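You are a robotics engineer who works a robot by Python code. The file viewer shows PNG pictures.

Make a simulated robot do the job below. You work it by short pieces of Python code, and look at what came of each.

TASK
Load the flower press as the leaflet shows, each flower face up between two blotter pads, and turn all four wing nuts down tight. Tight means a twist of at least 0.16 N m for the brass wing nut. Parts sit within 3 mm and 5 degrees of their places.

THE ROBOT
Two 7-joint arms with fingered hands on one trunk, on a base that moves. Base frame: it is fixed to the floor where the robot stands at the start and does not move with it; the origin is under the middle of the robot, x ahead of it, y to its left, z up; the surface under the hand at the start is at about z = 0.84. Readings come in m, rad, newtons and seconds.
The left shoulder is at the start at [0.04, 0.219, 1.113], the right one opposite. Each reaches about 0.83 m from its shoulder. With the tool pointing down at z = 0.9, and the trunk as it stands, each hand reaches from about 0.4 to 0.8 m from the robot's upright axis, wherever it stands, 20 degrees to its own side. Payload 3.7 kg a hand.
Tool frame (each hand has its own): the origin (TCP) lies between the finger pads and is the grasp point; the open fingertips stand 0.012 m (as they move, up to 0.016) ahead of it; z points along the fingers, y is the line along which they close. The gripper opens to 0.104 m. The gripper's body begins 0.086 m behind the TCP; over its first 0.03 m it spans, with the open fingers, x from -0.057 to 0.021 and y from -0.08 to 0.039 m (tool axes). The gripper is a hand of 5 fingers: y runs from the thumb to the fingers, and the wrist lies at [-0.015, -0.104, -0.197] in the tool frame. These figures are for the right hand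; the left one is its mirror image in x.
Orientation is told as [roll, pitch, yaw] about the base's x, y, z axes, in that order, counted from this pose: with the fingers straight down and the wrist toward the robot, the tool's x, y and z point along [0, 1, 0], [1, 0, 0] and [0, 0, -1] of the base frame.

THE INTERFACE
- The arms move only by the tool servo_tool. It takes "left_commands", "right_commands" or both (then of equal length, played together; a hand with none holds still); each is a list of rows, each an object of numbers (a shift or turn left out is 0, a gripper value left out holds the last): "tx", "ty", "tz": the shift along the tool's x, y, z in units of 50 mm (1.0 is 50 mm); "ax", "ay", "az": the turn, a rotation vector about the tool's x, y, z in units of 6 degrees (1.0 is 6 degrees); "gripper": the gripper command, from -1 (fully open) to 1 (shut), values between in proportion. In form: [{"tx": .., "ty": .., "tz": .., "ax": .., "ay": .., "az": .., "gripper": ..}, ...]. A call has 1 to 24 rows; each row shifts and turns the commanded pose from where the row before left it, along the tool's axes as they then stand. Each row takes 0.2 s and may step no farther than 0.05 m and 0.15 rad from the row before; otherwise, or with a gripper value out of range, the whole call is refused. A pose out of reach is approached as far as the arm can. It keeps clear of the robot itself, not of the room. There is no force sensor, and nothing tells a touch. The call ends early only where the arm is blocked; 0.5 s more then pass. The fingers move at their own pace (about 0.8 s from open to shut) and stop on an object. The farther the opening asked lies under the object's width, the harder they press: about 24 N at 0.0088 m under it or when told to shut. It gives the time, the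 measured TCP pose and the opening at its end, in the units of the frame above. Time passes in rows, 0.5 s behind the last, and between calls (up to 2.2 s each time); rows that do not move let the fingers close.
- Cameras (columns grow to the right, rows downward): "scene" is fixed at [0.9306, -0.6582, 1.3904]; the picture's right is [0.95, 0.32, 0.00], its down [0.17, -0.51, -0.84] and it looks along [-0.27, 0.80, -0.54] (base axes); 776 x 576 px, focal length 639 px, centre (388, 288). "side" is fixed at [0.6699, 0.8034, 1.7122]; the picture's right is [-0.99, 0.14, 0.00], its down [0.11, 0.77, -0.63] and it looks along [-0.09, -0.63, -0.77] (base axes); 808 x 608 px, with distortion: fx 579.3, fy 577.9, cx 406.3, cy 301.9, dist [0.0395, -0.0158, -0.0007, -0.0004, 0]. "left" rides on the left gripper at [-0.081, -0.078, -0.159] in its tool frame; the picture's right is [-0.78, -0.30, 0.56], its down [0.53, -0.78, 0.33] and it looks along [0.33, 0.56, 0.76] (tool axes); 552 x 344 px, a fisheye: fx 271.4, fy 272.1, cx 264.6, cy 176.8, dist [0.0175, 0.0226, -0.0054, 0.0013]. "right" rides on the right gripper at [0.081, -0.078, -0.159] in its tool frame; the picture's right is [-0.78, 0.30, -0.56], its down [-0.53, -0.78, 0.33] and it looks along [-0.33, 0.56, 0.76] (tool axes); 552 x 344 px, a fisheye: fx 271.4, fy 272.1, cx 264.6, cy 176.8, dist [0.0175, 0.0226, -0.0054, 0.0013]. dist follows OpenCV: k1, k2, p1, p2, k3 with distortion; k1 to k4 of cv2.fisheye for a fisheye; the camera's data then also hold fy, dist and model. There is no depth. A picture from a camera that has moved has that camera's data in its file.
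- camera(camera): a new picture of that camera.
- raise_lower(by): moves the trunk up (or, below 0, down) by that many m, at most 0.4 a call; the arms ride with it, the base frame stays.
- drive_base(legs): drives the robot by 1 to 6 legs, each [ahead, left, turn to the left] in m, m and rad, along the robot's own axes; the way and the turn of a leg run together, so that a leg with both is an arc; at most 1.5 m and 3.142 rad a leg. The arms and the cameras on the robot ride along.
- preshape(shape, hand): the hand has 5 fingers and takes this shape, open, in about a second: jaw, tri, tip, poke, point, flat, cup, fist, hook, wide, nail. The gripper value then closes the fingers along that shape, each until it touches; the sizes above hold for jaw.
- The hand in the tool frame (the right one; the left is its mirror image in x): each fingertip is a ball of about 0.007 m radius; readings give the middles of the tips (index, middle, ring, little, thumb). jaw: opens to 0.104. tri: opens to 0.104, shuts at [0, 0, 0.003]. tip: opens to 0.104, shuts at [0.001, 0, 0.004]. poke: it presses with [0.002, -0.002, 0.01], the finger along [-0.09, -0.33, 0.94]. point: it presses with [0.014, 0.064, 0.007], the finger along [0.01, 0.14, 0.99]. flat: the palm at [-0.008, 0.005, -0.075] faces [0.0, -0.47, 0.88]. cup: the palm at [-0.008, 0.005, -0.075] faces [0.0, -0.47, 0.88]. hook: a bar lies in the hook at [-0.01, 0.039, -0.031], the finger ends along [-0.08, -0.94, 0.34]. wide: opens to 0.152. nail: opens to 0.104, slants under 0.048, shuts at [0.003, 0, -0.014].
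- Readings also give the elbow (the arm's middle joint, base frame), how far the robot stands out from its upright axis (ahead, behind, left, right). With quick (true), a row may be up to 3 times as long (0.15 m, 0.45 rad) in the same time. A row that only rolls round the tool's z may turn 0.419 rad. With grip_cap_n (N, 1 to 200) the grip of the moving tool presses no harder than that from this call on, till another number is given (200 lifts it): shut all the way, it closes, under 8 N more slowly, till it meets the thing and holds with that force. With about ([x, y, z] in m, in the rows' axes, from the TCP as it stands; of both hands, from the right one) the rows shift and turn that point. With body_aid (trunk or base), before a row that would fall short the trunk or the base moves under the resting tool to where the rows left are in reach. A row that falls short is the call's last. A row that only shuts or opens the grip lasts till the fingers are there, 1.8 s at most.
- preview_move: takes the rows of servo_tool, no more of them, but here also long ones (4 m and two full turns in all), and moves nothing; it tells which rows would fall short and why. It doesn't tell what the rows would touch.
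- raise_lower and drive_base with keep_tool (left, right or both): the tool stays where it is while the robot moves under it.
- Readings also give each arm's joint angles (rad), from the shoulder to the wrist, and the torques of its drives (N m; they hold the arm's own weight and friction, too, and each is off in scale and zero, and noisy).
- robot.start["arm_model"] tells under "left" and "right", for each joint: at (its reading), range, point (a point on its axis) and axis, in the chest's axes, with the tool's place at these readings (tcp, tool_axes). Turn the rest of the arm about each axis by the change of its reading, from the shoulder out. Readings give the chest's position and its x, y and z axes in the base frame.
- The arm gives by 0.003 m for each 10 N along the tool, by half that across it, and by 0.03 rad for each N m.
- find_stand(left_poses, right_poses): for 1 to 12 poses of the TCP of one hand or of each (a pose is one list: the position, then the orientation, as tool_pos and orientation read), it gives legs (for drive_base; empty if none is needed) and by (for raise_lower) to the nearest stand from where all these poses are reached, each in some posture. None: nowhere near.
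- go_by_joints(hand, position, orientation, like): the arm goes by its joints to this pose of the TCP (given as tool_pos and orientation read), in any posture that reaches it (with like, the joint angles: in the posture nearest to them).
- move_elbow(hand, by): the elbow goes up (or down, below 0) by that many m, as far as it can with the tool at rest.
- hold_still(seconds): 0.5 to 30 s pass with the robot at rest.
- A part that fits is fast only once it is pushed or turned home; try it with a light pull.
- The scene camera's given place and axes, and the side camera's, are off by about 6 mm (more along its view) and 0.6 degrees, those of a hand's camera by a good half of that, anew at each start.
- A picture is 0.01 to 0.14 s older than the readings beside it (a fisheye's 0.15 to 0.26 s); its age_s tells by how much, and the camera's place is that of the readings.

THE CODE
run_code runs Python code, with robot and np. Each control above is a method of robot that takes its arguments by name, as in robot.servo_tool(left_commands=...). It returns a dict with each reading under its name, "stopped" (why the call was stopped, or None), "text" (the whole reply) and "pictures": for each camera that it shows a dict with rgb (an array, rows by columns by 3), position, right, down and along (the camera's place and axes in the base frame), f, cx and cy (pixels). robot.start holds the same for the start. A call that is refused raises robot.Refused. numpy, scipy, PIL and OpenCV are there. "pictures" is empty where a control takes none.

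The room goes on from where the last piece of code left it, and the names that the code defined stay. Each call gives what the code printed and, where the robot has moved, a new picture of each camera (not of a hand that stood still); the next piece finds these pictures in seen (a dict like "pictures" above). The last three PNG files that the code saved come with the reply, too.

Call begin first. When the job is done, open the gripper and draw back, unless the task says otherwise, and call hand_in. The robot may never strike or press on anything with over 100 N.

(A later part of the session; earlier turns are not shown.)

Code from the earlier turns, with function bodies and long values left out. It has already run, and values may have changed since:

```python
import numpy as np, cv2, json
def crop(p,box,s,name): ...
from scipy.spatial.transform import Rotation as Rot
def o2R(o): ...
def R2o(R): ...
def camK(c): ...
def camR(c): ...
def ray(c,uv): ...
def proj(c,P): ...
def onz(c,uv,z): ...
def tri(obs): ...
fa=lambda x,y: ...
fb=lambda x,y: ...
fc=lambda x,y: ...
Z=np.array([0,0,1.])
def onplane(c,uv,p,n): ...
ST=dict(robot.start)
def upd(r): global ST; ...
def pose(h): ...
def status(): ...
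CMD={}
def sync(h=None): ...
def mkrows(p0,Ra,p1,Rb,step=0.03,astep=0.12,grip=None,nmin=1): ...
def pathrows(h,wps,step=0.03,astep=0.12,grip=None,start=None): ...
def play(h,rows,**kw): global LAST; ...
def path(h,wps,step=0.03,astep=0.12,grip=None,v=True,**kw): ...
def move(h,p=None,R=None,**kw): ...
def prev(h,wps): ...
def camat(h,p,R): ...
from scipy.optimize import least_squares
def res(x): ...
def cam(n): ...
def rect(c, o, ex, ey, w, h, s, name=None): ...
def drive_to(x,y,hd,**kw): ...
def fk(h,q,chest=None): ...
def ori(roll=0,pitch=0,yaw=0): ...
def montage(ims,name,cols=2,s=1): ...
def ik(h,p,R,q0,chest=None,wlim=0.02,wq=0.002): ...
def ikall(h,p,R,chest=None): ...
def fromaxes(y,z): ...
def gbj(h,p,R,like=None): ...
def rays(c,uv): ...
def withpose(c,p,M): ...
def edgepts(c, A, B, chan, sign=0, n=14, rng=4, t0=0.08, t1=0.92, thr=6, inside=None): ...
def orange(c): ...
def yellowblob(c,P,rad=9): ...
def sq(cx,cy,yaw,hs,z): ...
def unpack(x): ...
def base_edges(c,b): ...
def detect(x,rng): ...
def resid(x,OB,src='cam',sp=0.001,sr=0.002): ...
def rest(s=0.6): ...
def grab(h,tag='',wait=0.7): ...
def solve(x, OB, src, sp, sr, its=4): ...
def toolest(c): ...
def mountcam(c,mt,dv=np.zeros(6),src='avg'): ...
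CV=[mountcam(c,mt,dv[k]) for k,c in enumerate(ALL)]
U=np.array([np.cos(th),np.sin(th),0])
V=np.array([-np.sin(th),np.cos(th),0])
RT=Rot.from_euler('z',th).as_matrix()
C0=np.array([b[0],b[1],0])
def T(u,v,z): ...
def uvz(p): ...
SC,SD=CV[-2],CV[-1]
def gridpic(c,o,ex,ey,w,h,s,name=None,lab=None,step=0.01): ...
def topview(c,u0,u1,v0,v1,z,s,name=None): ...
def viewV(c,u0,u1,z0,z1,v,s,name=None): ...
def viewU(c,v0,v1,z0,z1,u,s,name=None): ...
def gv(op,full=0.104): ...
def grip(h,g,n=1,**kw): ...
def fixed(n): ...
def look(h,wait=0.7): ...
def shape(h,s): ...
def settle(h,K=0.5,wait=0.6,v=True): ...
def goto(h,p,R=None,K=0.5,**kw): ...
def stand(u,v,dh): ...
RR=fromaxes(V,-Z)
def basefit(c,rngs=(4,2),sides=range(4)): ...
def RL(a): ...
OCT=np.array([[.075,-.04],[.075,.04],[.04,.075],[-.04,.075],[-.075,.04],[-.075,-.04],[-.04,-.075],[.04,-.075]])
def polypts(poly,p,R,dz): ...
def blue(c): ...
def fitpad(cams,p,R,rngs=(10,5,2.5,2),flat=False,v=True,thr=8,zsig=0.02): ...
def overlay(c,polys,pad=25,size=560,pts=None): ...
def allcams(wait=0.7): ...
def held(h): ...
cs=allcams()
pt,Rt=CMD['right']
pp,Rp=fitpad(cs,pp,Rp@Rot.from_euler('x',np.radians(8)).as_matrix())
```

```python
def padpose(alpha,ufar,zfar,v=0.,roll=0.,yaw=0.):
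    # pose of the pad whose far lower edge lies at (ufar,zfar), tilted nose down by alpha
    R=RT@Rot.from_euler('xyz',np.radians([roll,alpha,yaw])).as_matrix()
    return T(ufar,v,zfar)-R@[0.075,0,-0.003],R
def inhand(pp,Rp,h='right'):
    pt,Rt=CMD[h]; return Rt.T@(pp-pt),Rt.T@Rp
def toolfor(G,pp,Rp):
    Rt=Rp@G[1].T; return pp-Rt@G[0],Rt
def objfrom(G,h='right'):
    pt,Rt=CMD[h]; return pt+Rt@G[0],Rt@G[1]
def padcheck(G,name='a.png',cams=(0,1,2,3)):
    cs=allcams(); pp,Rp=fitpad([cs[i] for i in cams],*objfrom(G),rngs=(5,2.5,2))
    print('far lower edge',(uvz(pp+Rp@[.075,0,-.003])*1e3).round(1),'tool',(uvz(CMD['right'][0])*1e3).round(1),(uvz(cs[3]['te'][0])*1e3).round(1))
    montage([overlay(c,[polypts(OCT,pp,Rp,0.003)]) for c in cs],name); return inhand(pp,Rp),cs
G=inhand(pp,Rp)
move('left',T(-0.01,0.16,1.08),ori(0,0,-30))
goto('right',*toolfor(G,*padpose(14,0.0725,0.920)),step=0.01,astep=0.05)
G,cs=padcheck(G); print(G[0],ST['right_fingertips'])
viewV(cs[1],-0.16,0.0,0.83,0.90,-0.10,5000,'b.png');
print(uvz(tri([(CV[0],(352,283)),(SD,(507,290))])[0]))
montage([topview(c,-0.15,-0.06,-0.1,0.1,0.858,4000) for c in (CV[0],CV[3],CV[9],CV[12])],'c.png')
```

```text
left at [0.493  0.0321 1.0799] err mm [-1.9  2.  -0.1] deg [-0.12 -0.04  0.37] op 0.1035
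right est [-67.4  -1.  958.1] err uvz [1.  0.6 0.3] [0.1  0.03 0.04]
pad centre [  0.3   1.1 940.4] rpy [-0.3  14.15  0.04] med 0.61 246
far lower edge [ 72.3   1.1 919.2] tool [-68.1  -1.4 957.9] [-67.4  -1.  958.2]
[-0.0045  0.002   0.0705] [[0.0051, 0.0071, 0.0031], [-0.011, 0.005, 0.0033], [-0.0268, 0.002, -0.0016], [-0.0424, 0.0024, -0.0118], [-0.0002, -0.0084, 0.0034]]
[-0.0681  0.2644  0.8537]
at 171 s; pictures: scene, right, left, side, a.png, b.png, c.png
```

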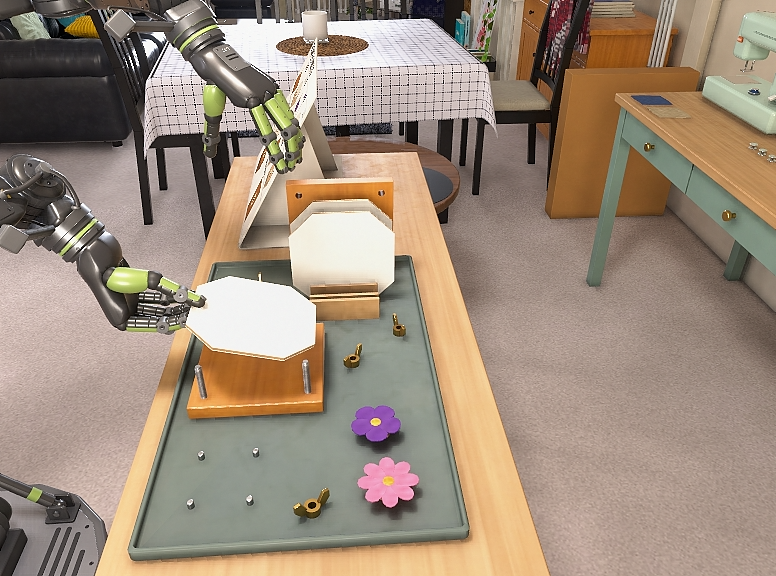

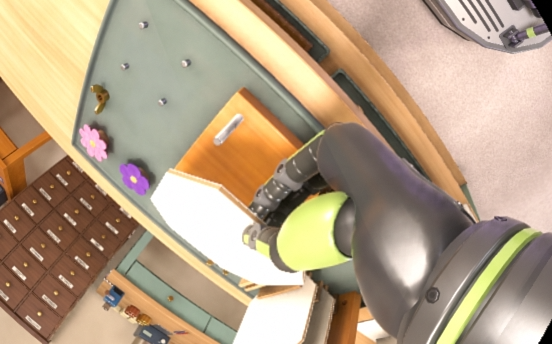

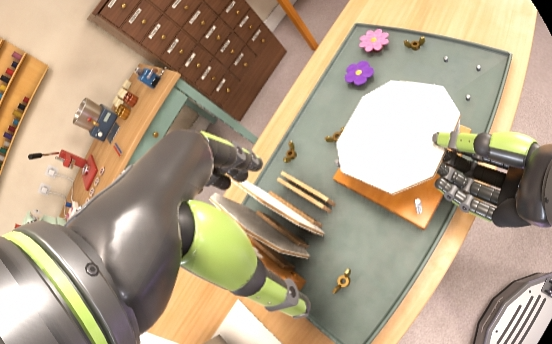

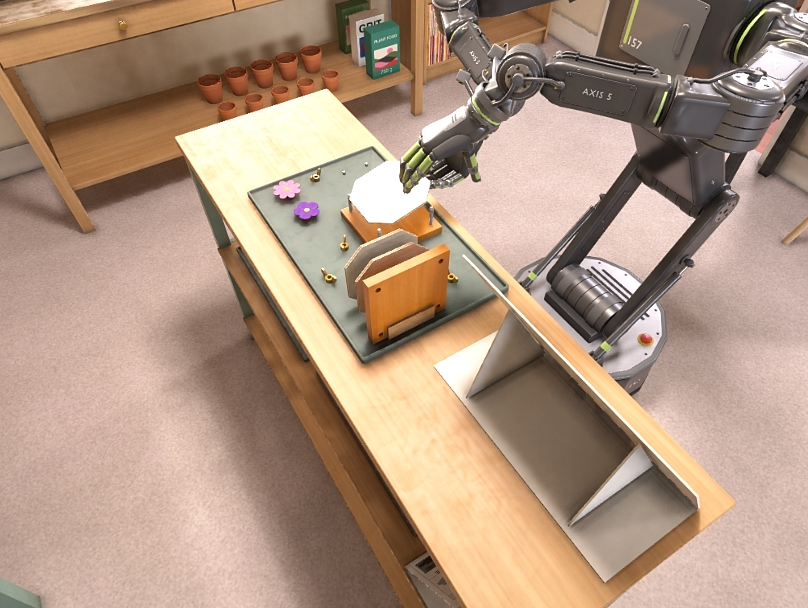

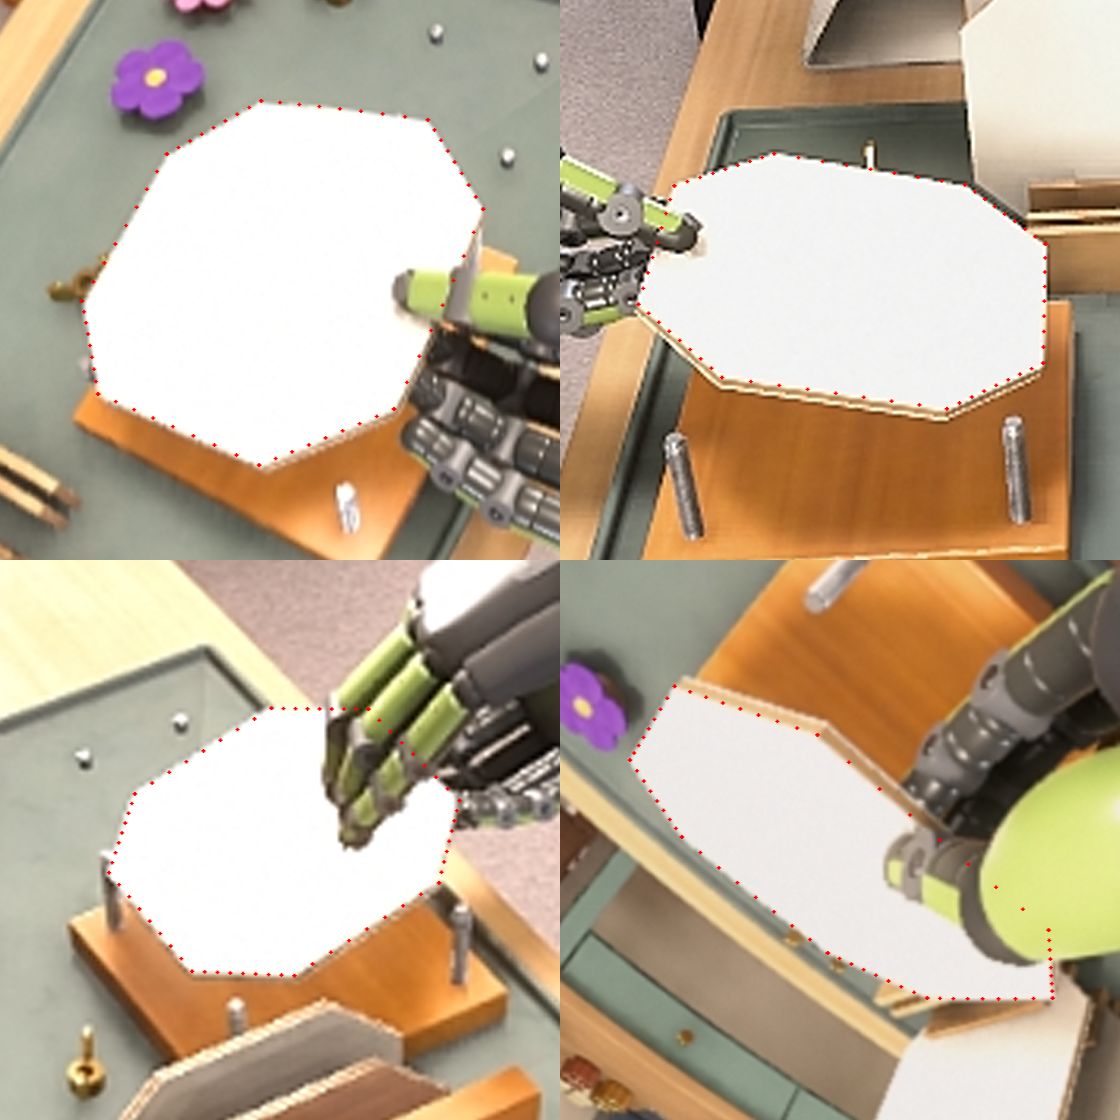

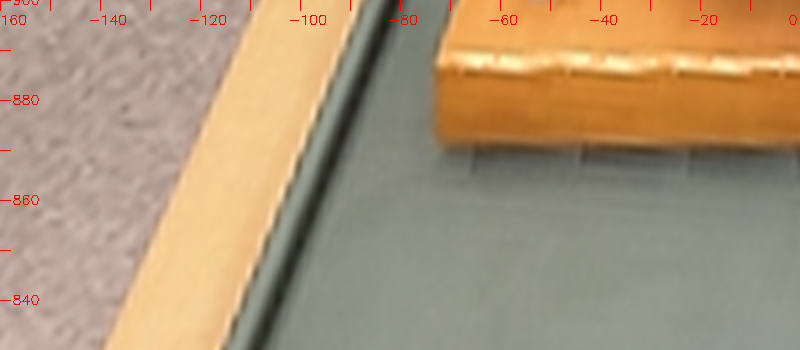

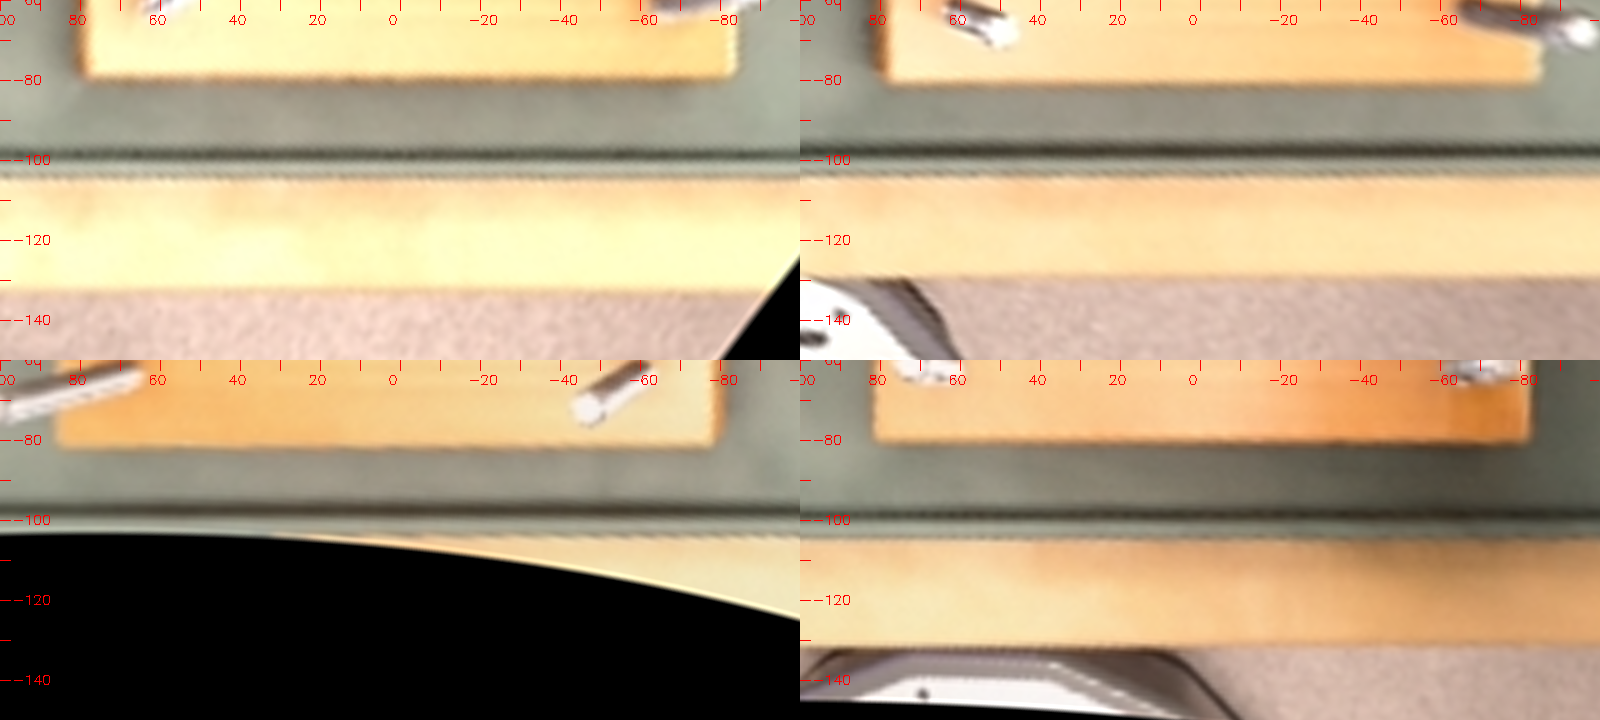

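```python
move('right',*toolfor(G,*padpose(14,0.0725,0.920,0.0003)))
move('right',*toolfor(G,*padpose(14,0.0725,0.872,0.0003)),step=0.005); settle('right',0.3)
G,cs=padcheck(G); print(G[0],ST['right_fingertips'])
```

```text
right at [ 0.5053 -0.142   0.9582] err mm [-1.1 -0.3 -0.2] deg [-0.33  0.12  0.11] op 0.0
right at [ 0.5053 -0.1412  0.9101] err mm [-1.1  0.5 -0.3] deg [-0.23  0.05  0.  ] op 0.0
right est [-67.5  -1.9 910.3] err uvz [ 0.6  0.2 -0.1] [-0.22  0.2   0.14]
pad centre [ -0.1  -0.8 893.4] rpy [-1.89 14.11 -0.73] med 0.43 246
far lower edge [ 71.9  -1.8 872.3] tool [-67.9  -2.1 910.3] [-67.4  -1.9 910.4]
[-0.0032  0.0019  0.0697] [[0.0051, 0.0071, 0.0031], [-0.011, 0.005, 0.0033], [-0.0286, 0.0022, -0.0005], [-0.0424, 0.0024, -0.0118], [-0.0002, -0.0084, 0.0034]]
at 175 s; pictures: scene, right, side, a.png
```

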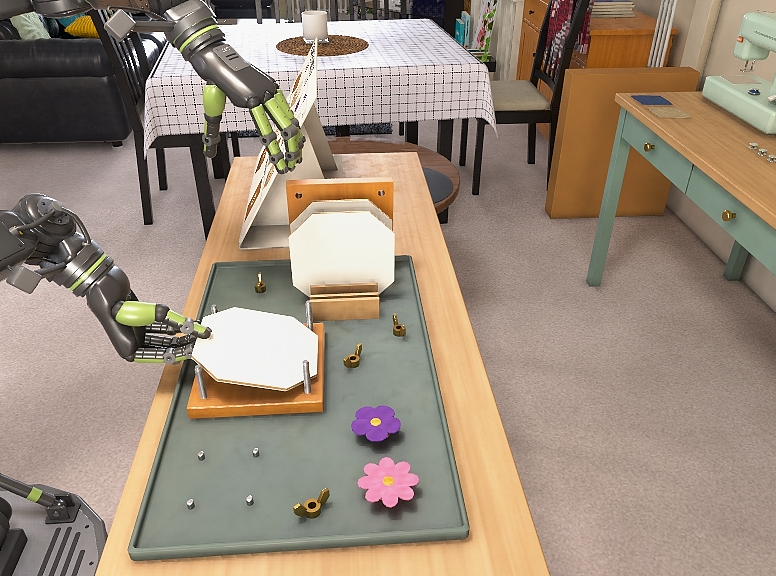

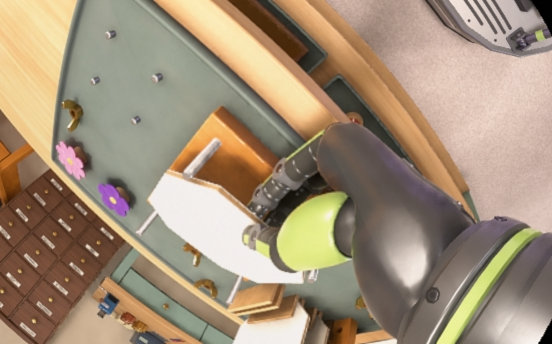

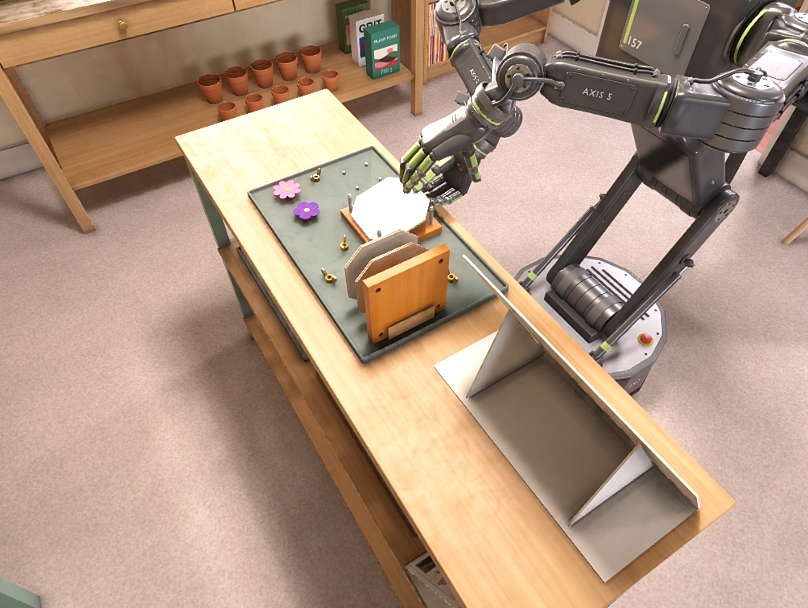

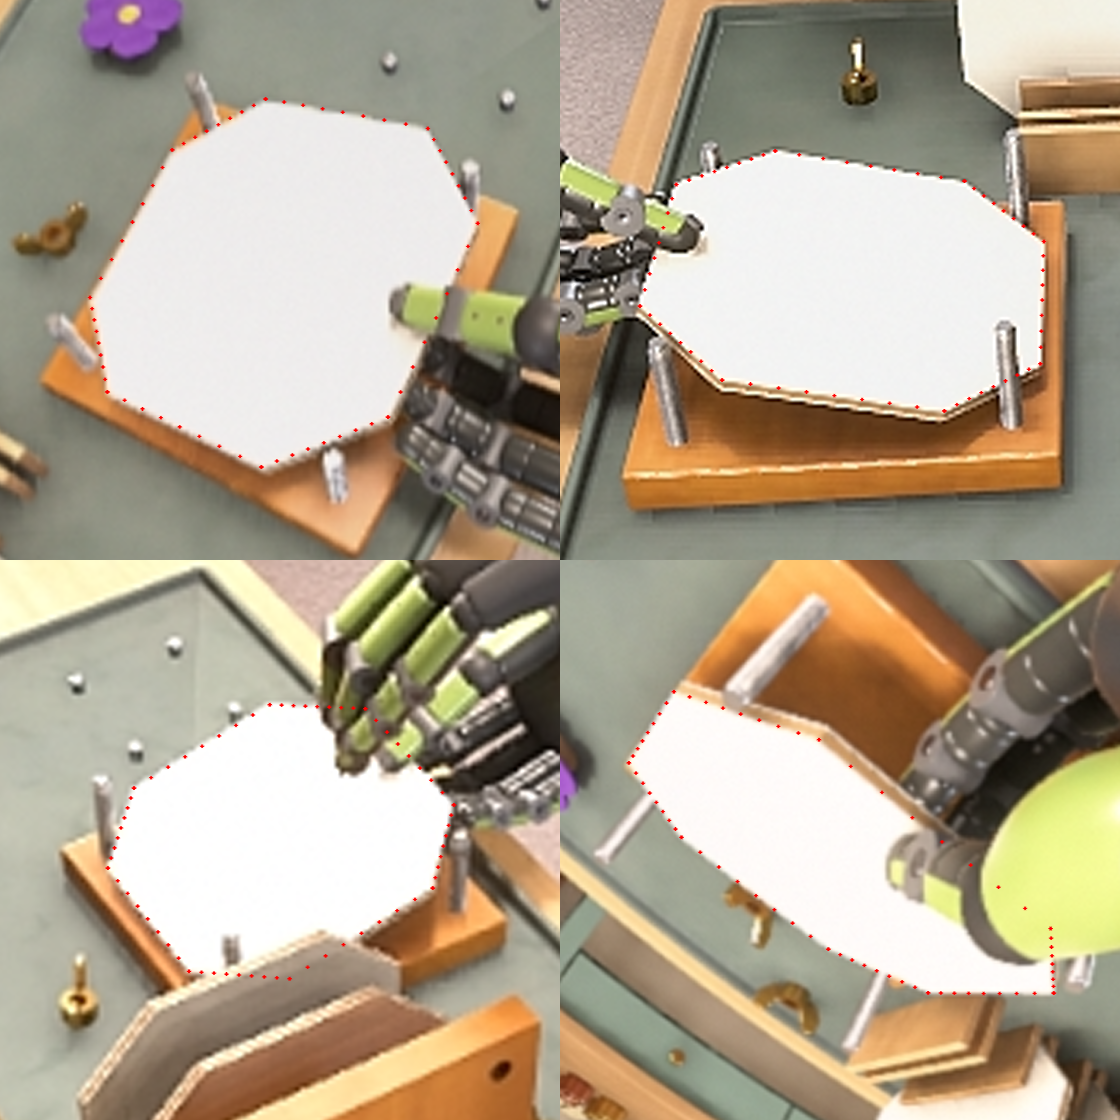

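```python
move('right',*toolfor(G,*padpose(14,0.0740,0.8665,0.0)),step=0.002)
G,cs=padcheck(G,'b.png')
pt,Rt=CMD['right']; pp,Rp=objfrom(G)
def tiploc(op): return np.array([-0.0025,op/2+0.007,0.004])   # middle of the index and middle tip balls
tipw=pt+Rt@tiploc(0.006); print('tip',uvz(tipw))
# open in steps, keeping the finger tips where they are and rolling the hand level
R1=RL(13)
rows=[]; p_,R_=pt,Rt
for k,op in enumerate([0.004,0.008,0.012,0.017,0.022,0.028]):
    f=max(0,(k-1)/4); Rk=Rt@Rot.from_rotvec(f*Rot.from_matrix(Rt.T@R1).as_rotvec()).as_matrix()
    pk=tipw-Rk@tiploc(max(op,0.006)); rows+=mkrows(p_,R_,pk,Rk,grip=gv(op),nmin=2); p_,R_=pk,Rk
play('right',rows); CMD['right']=(p_,R_)
cs=allcams(); pp,Rp=fitpad(cs,pp,Rp); print(ST['right_opening'],ST['right_fingertips'])
print('far lower edge',(uvz(pp+Rp@[.075,0,-.003])*1e3).round(1),'near',(uvz(pp+Rp@[-.075,0,-.003])*1e3).round(1))
def tipsw(h='right'):
    p,R=CMD[h]; return uvz(p+np.array(ST[h+'_fingertips'])@R.T)*1e3
print(tipsw().round(1))
montage([overlay(c,[polypts(OCT,pp,Rp,0.003)]) for c in cs],'a.png')
```

```text
right at [ 0.507  -0.1405  0.9039] err mm [-1.4  0.4 -0.4] deg [-0.07 -0.16 -0.13] op 0.0
pad centre [  1.7   0.5 887.7] rpy [ 0.07 13.22 -0.11] med 0.42 245
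far lower edge [ 74.    0.4 867.6] tool [-65.8  -2.2 904.3] [-66.4  -1.1 903.9]
tip [-0.064  -0.0013  0.8934]
pad centre [  3.3  -0.9 886.8] rpy [ 0.05 12.56  1.29] med 0.48 226
0.0262 [[0.0057, 0.0214, 0.0036], [-0.0109, 0.0215, 0.004], [-0.0285, 0.0219, 0.0001], [-0.0419, 0.0239, -0.012], [-0.0008, -0.0222, 0.0032]]
far lower edge [ 75.8   0.8 867.6] near [-70.5  -2.5 900.2]
[[-64.5  -9.5 893.1]
 [-64.1   7.1 892.9]
 [-68.   24.7 893.4]
 [-80.3  38.1 894.2]
 [-55.1  -3.  935.7]]
at 181 s; pictures: scene, right, side, b.png, a.png
```

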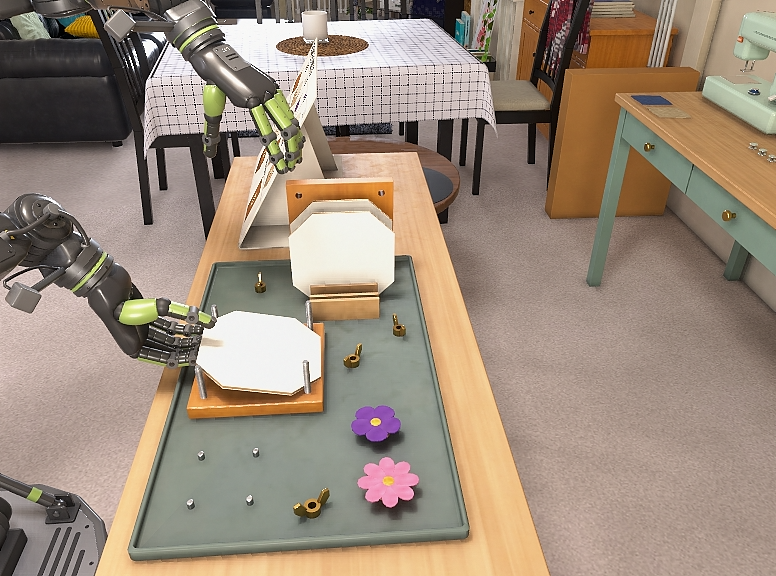

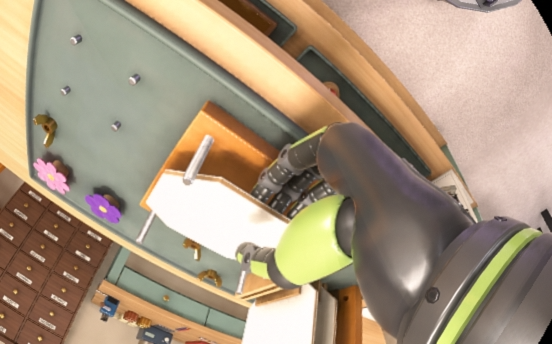

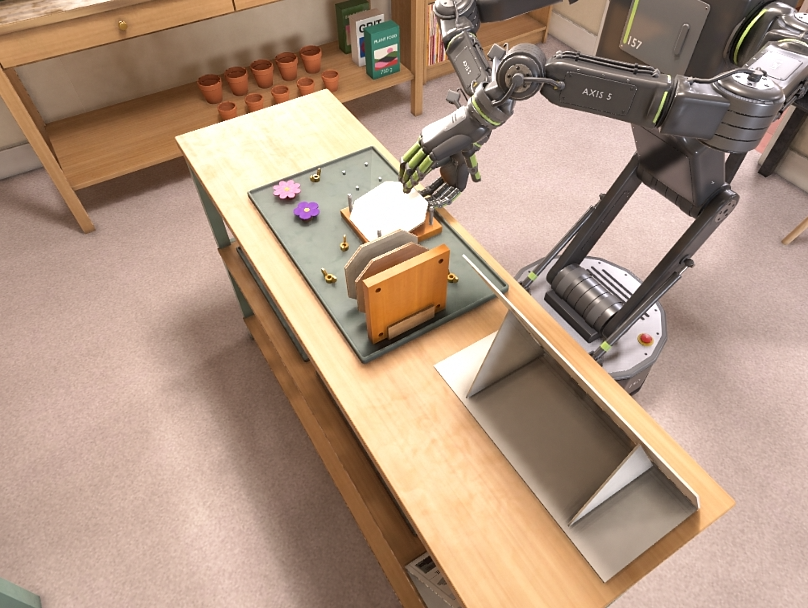

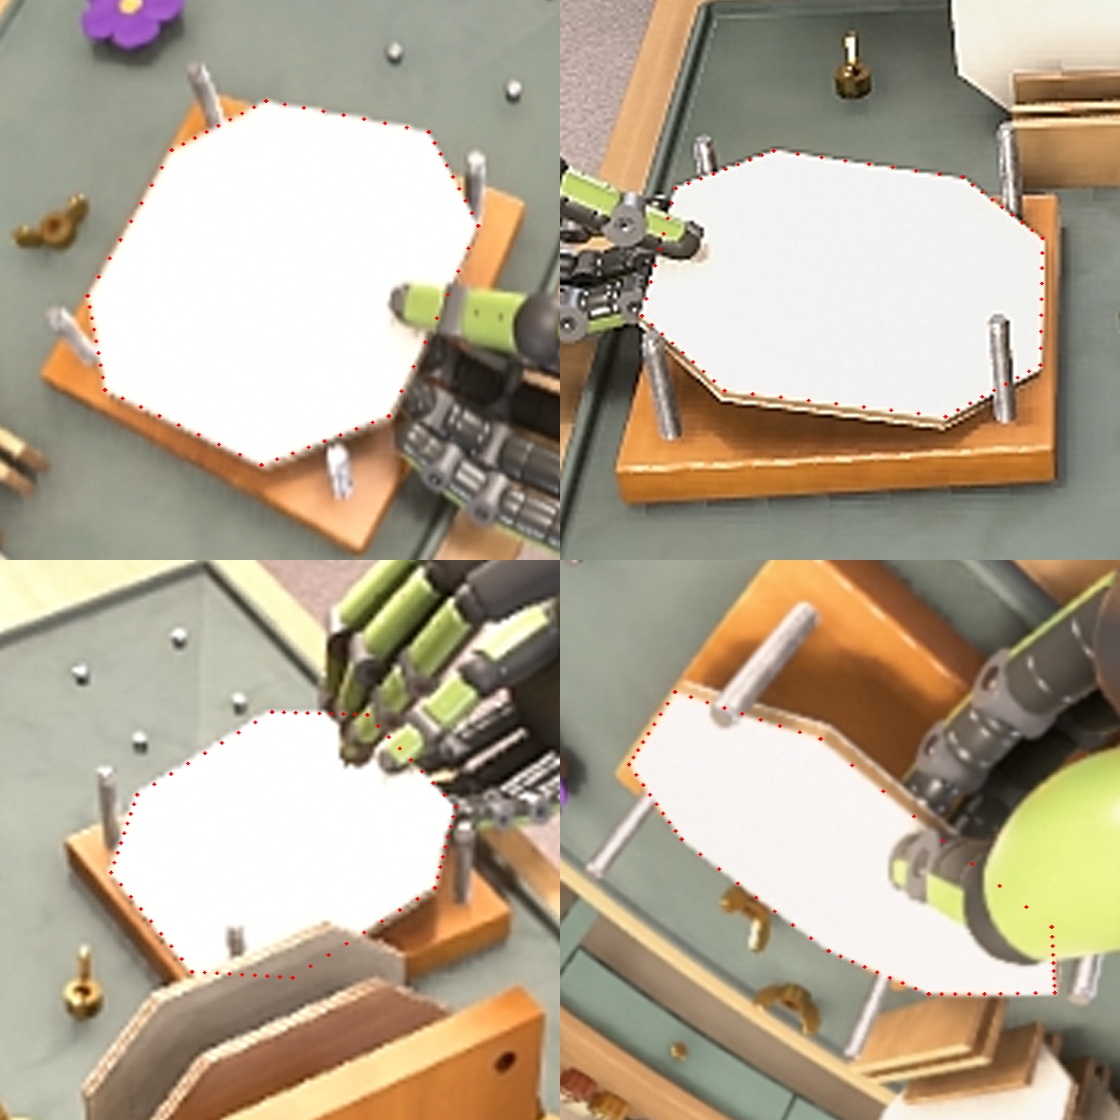

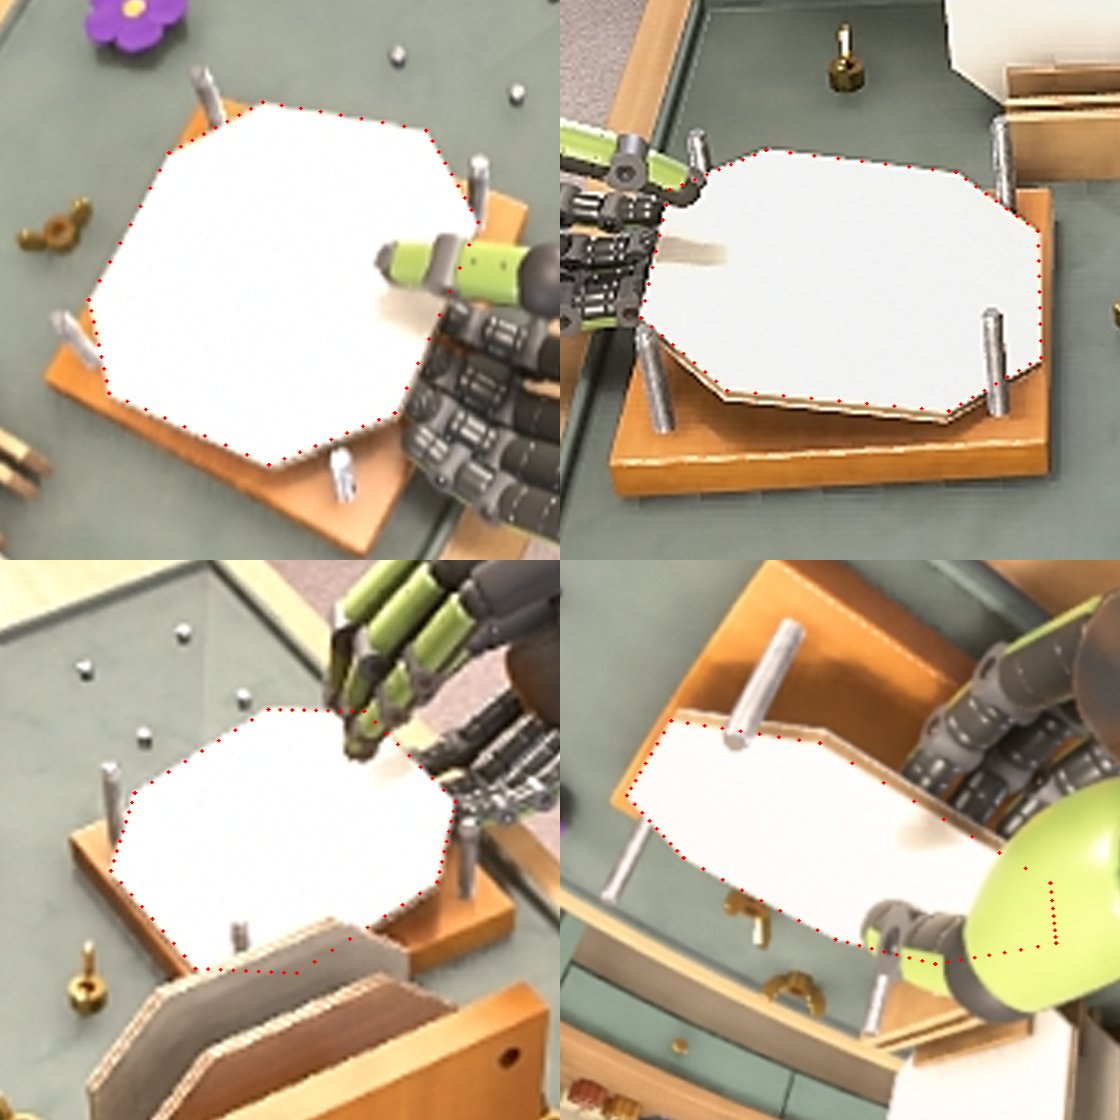

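```python
TL=np.array([-0.0025,0.0215,0.004])
def tipmove(u,v,z,a,n=None,**kw):
    # move the middle of the index and middle tips along a straight line, pitching about it
    p0,Ra=CMD['right']; t0=p0+Ra@TL; t1=T(u,v,z); Rb=RL(a); rv=Rot.from_matrix(Ra.T@Rb).as_rotvec()
    n=n or int(max(2,np.ceil(np.linalg.norm(t1-t0)/0.002),np.ceil(np.linalg.norm(rv)/0.035)))
    w=[]
    for k in range(1,n+1):
        Rk=Ra@Rot.from_rotvec(rv*k/n).as_matrix(); w.append((t0+(t1-t0)*k/n-Rk@TL,Rk))
    return path('right',w,**kw)
def padnow(name='a.png',**kw):
    global pp,Rp,cs
    cs=allcams(); pp,Rp=fitpad(cs,pp,Rp,**kw)
    print('far lower edge',(uvz(pp+Rp@[.075,0,-.003])*1e3).round(1),'near',(uvz(pp+Rp@[-.075,0,-.003])*1e3).round(1),'tip',(uvz(CMD['right'][0]+CMD['right'][1]@TL)*1e3).round(1),(uvz(cs[3]['te'][0]+cs[3]['te'][1]@TL)*1e3).round(1))
    montage([overlay(c,[polypts(OCT,pp,Rp,0.003)]) for c in cs],name)
tipmove(-0.0705,0.001,0.878,38)
pp,Rp=padpose(7.5,0.075,0.8673); padnow(); status()
```

```text
right at [ 0.5128 -0.1372  0.8971] err mm [-0.3  0.9 -0.3] deg [-0.01 -0.16 -0.12] op 0.0262
pad centre [  2.2   0.5 879.9] rpy [0.   6.9  0.31] med 0.76 233
far lower edge [ 76.3   0.9 867.9] near [-72.7   0.1 886. ] tip [-70.5   1.  878. ] [-70.    1.6 878.5]
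left [0.4929 0.0321 1.08  ] [-0.1 -0.1 -6.1] op 0.1035 jaw q [ 1.726  0.38  -1.606  1.264  1.452 -1.031  0.421] elb [0.117  0.1712 1.2571]
right [ 0.5127 -0.1373  0.8975] [   0.1   52.1 -156.5] op 0.0262 jaw q [ 1.276  0.492 -1.496  1.543  1.075 -1.372 -2.049] elb [ 0.37   -0.4483  1.1301]
base [-0.0621, -0.2557, 0.421] chest [-0.0585, -0.2568, 1.2124] t 184.7 stopped None
at 185 s; pictures: scene, right, side, a.png
```

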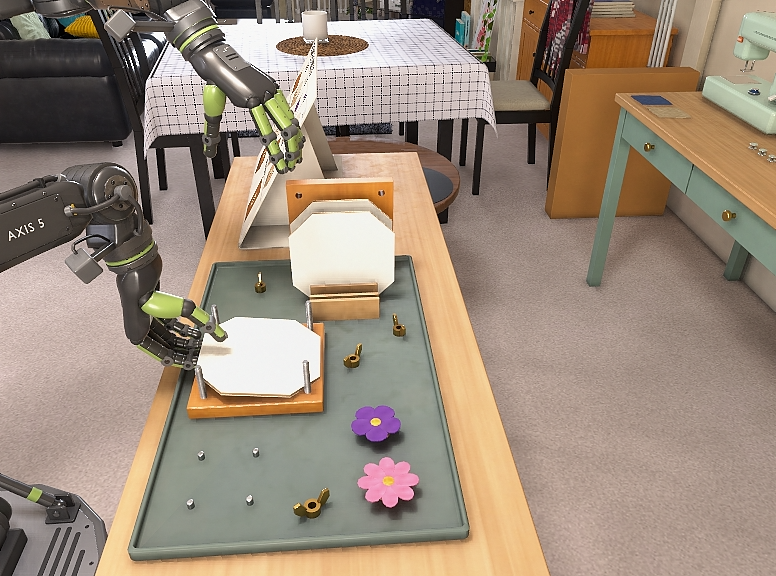

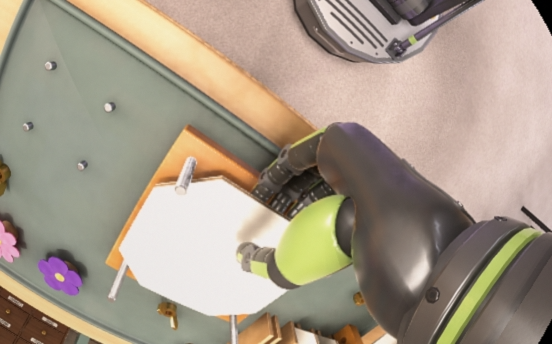

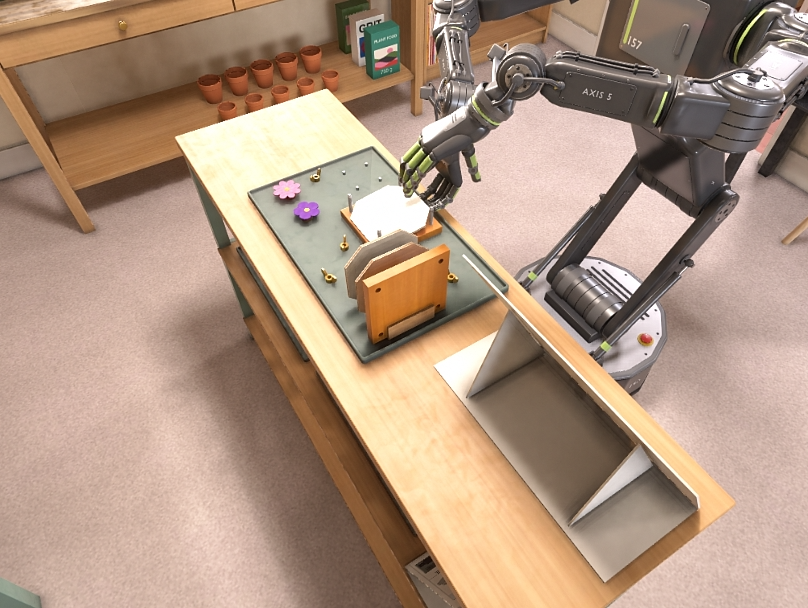

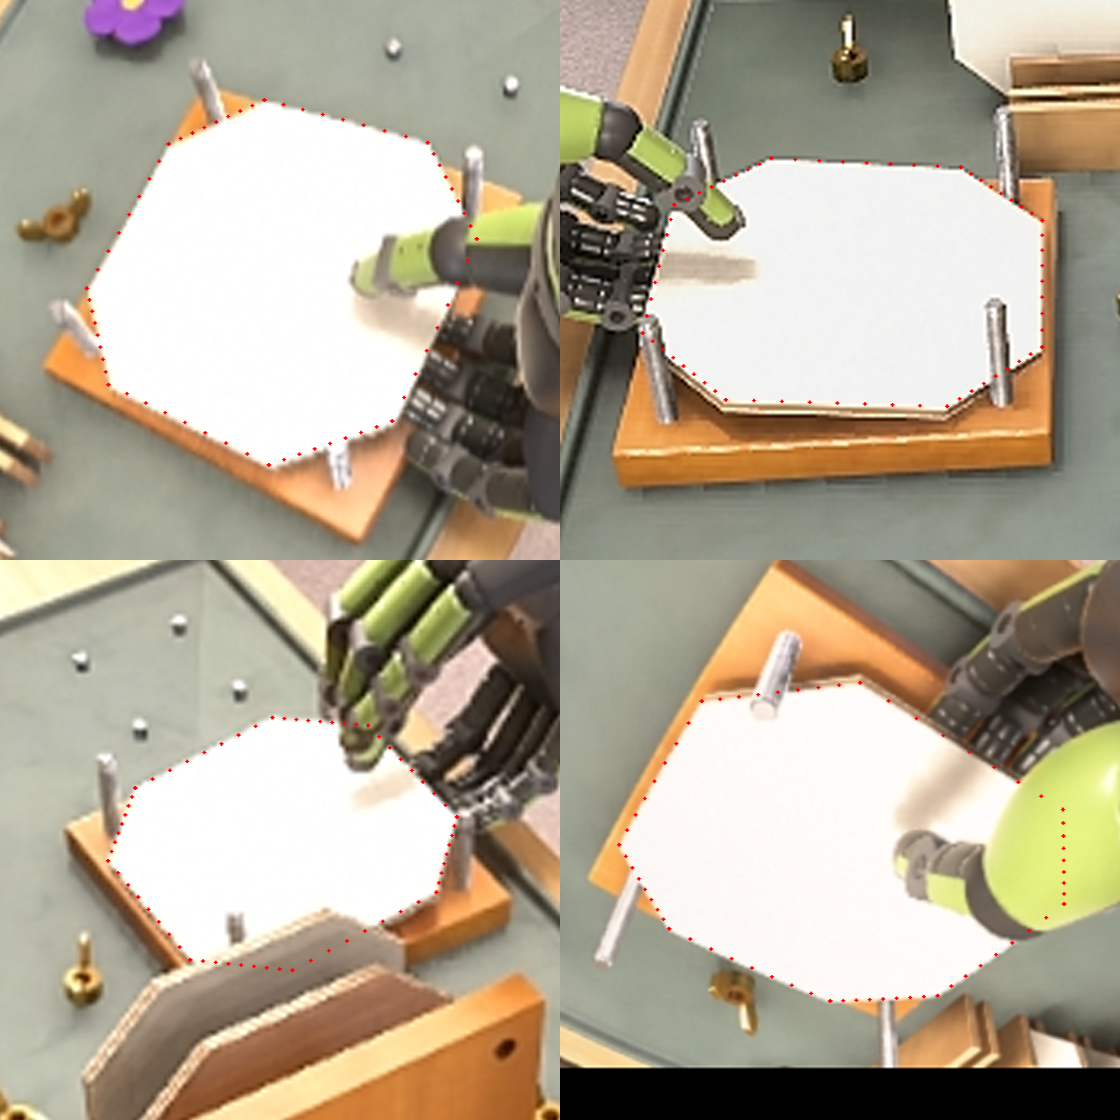

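```python
tipmove(-0.074,0.001,0.878,38,v=False); padnow('b.png',rngs=(5,2.5,2))
tipmove(-0.078,0.001,0.878,38,v=False); padnow('b.png',rngs=(5,2.5,2))
tipmove(-0.081,0.001,0.878,38,v=False); padnow('b.png',rngs=(5,2.5,2))
```

```text
Traceback (most recent call last):
  File "code38", line 2, in <module>
    tipmove(-0.074,0.001,0.878,38,v=False); padnow('b.png',rngs=(5,2.5,2))
    ~~~~~~~^^^^^^^^^^^^^^^^^^^^^^^^^^^^^^^
TypeError: tipmove() got multiple values for argument 'v'
at 185 s; pictures: none, as the robot has not moved
```

```python
for u_ in(-0.074,-0.078,-0.081):
    tipmove(u_,0.001,0.878,38); padnow('b.png',rngs=(5,2.5,2))
```

```text
right at [ 0.5091 -0.1387  0.8987] err mm [-0.8  0.8  1.3] deg [-0.01 -0.16 -0.12] op 0.0262
pad centre [  0.9   0.2 879.5] rpy [0.41 6.48 0.57] med 0.65 231
far lower edge [ 75.1   0.9 868.1] near [-74.   -0.6 885. ] tip [-74.   1. 878.] [-73.4   1.4 878.7]
right at [ 0.5056 -0.1403  0.8977] err mm [-0.6  0.8  0.3] deg [-0.01 -0.16 -0.12] op 0.0262
pad centre [  0.5   0.3 878.5] rpy [0.15 5.95 0.7 ] med 0.47 235
far lower edge [ 74.8   1.2 867.7] near [-74.4  -0.7 883.3] tip [-78.   1. 878.] [-77.5   1.3 878.4]
right at [ 0.5036 -0.1416  0.8973] err mm [ 0.1  0.7 -0.1] deg [-0.01 -0.16 -0.12] op 0.0262
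pad centre [  1.9   0.8 870.2] rpy [ 0.21 -0.14  0.46] med 0.54 232
far lower edge [ 76.9   1.4 867.4] near [-73.1   0.2 867. ] tip [-81.   1. 878.] [-80.5   2.  878. ]
at 189 s; pictures: scene, right, side, b.png
```

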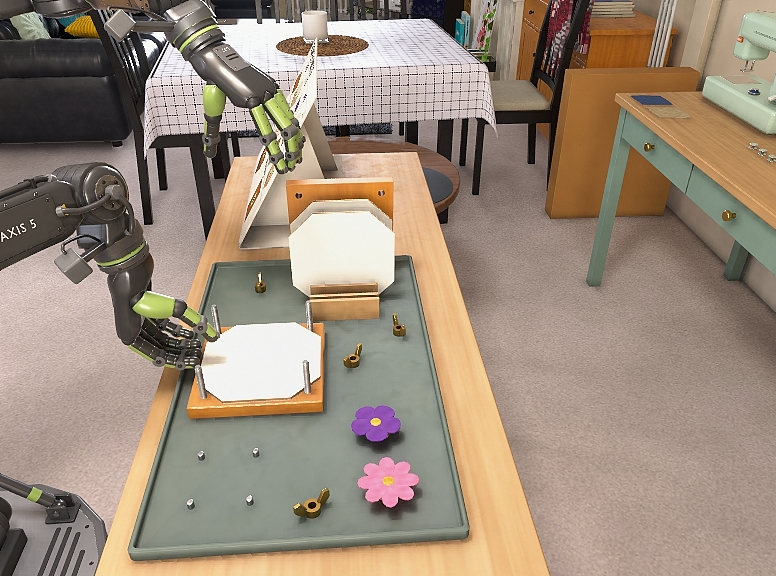

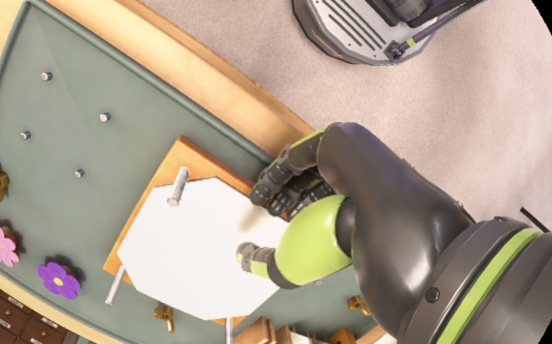

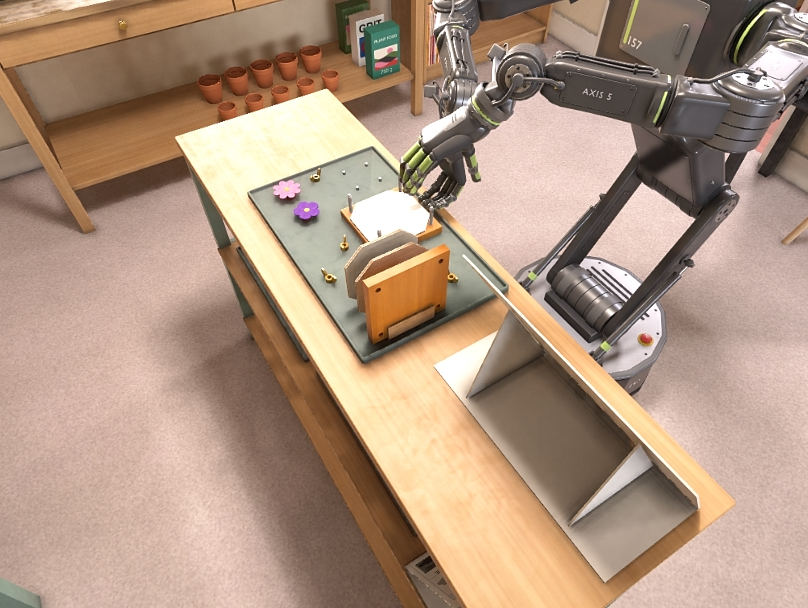

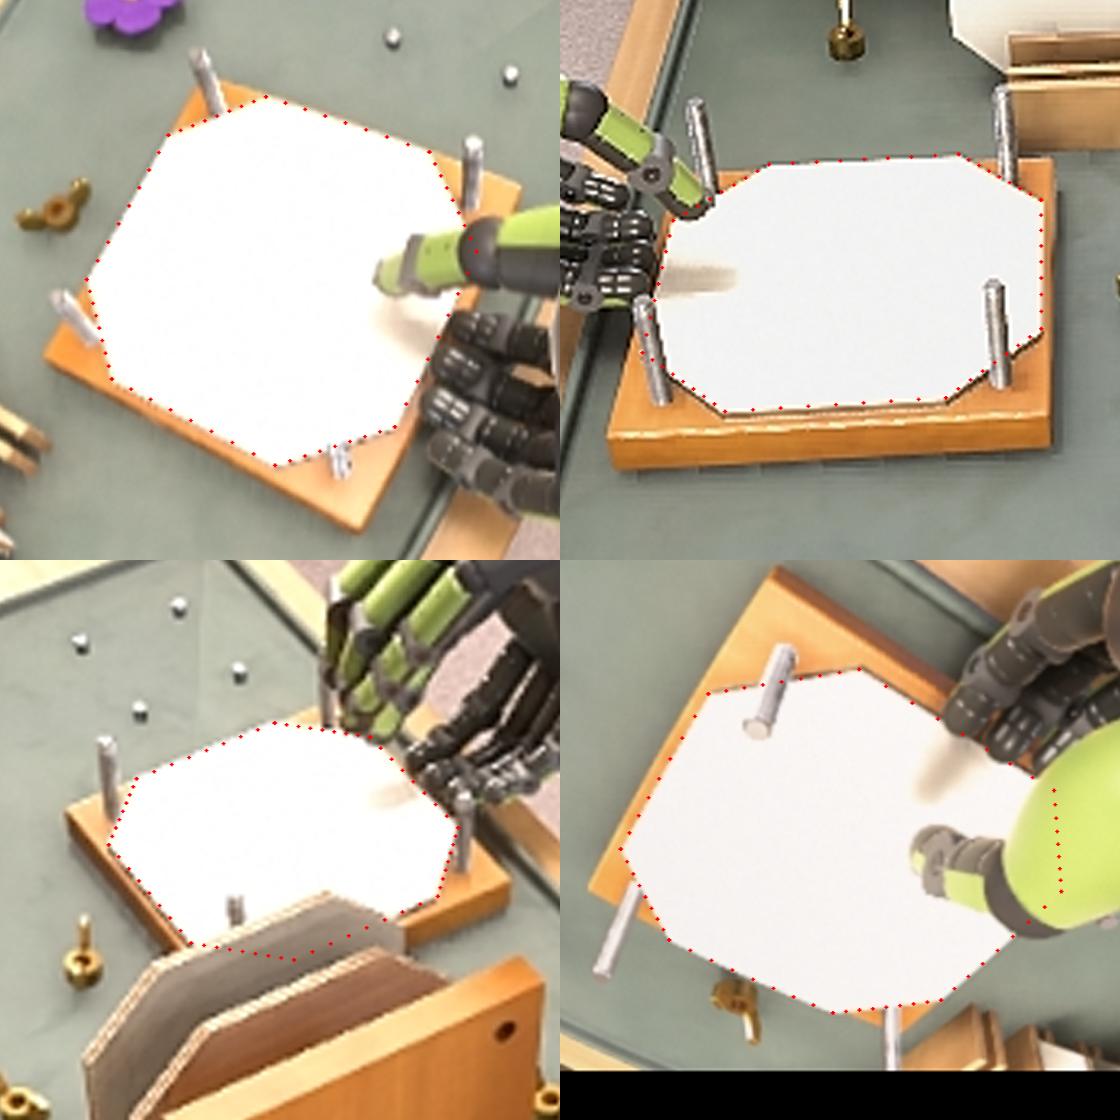

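```python
tipmove(-0.090,0.001,0.882,38)
p,R=CMD['right']; path('right',[(p+T(-0.01,0,0.08)-C0,R),(T(-0.06,-0.12,1.03),R)])
r=prev('right',[(T(-0.02,-0.14,1.03),fromaxes(V,-Z)),(T(0.0,-0.14,1.0),ori(0,0,0))])
```

```text
right at [ 0.4934 -0.1461  0.9016] err mm [-1.8 -0.2  0.2] deg [-0.01 -0.16 -0.18] op 0.0262
right at [ 0.5589 -0.2456  1.0289] err mm [-1.8  1.  -1.1] deg [-0.01 -0.16 -0.18] op 0.0262
every row is in reach
right fingertips at the last pose, as now bent (base frame): [[0.639, -0.227, 0.996], [0.646, -0.243, 0.996], [0.653, -0.258, 1.0], [0.661, -0.27, 1.012], [0.602, -0.251, 0.997]]
at 193 s; pictures: scene, right, side
```

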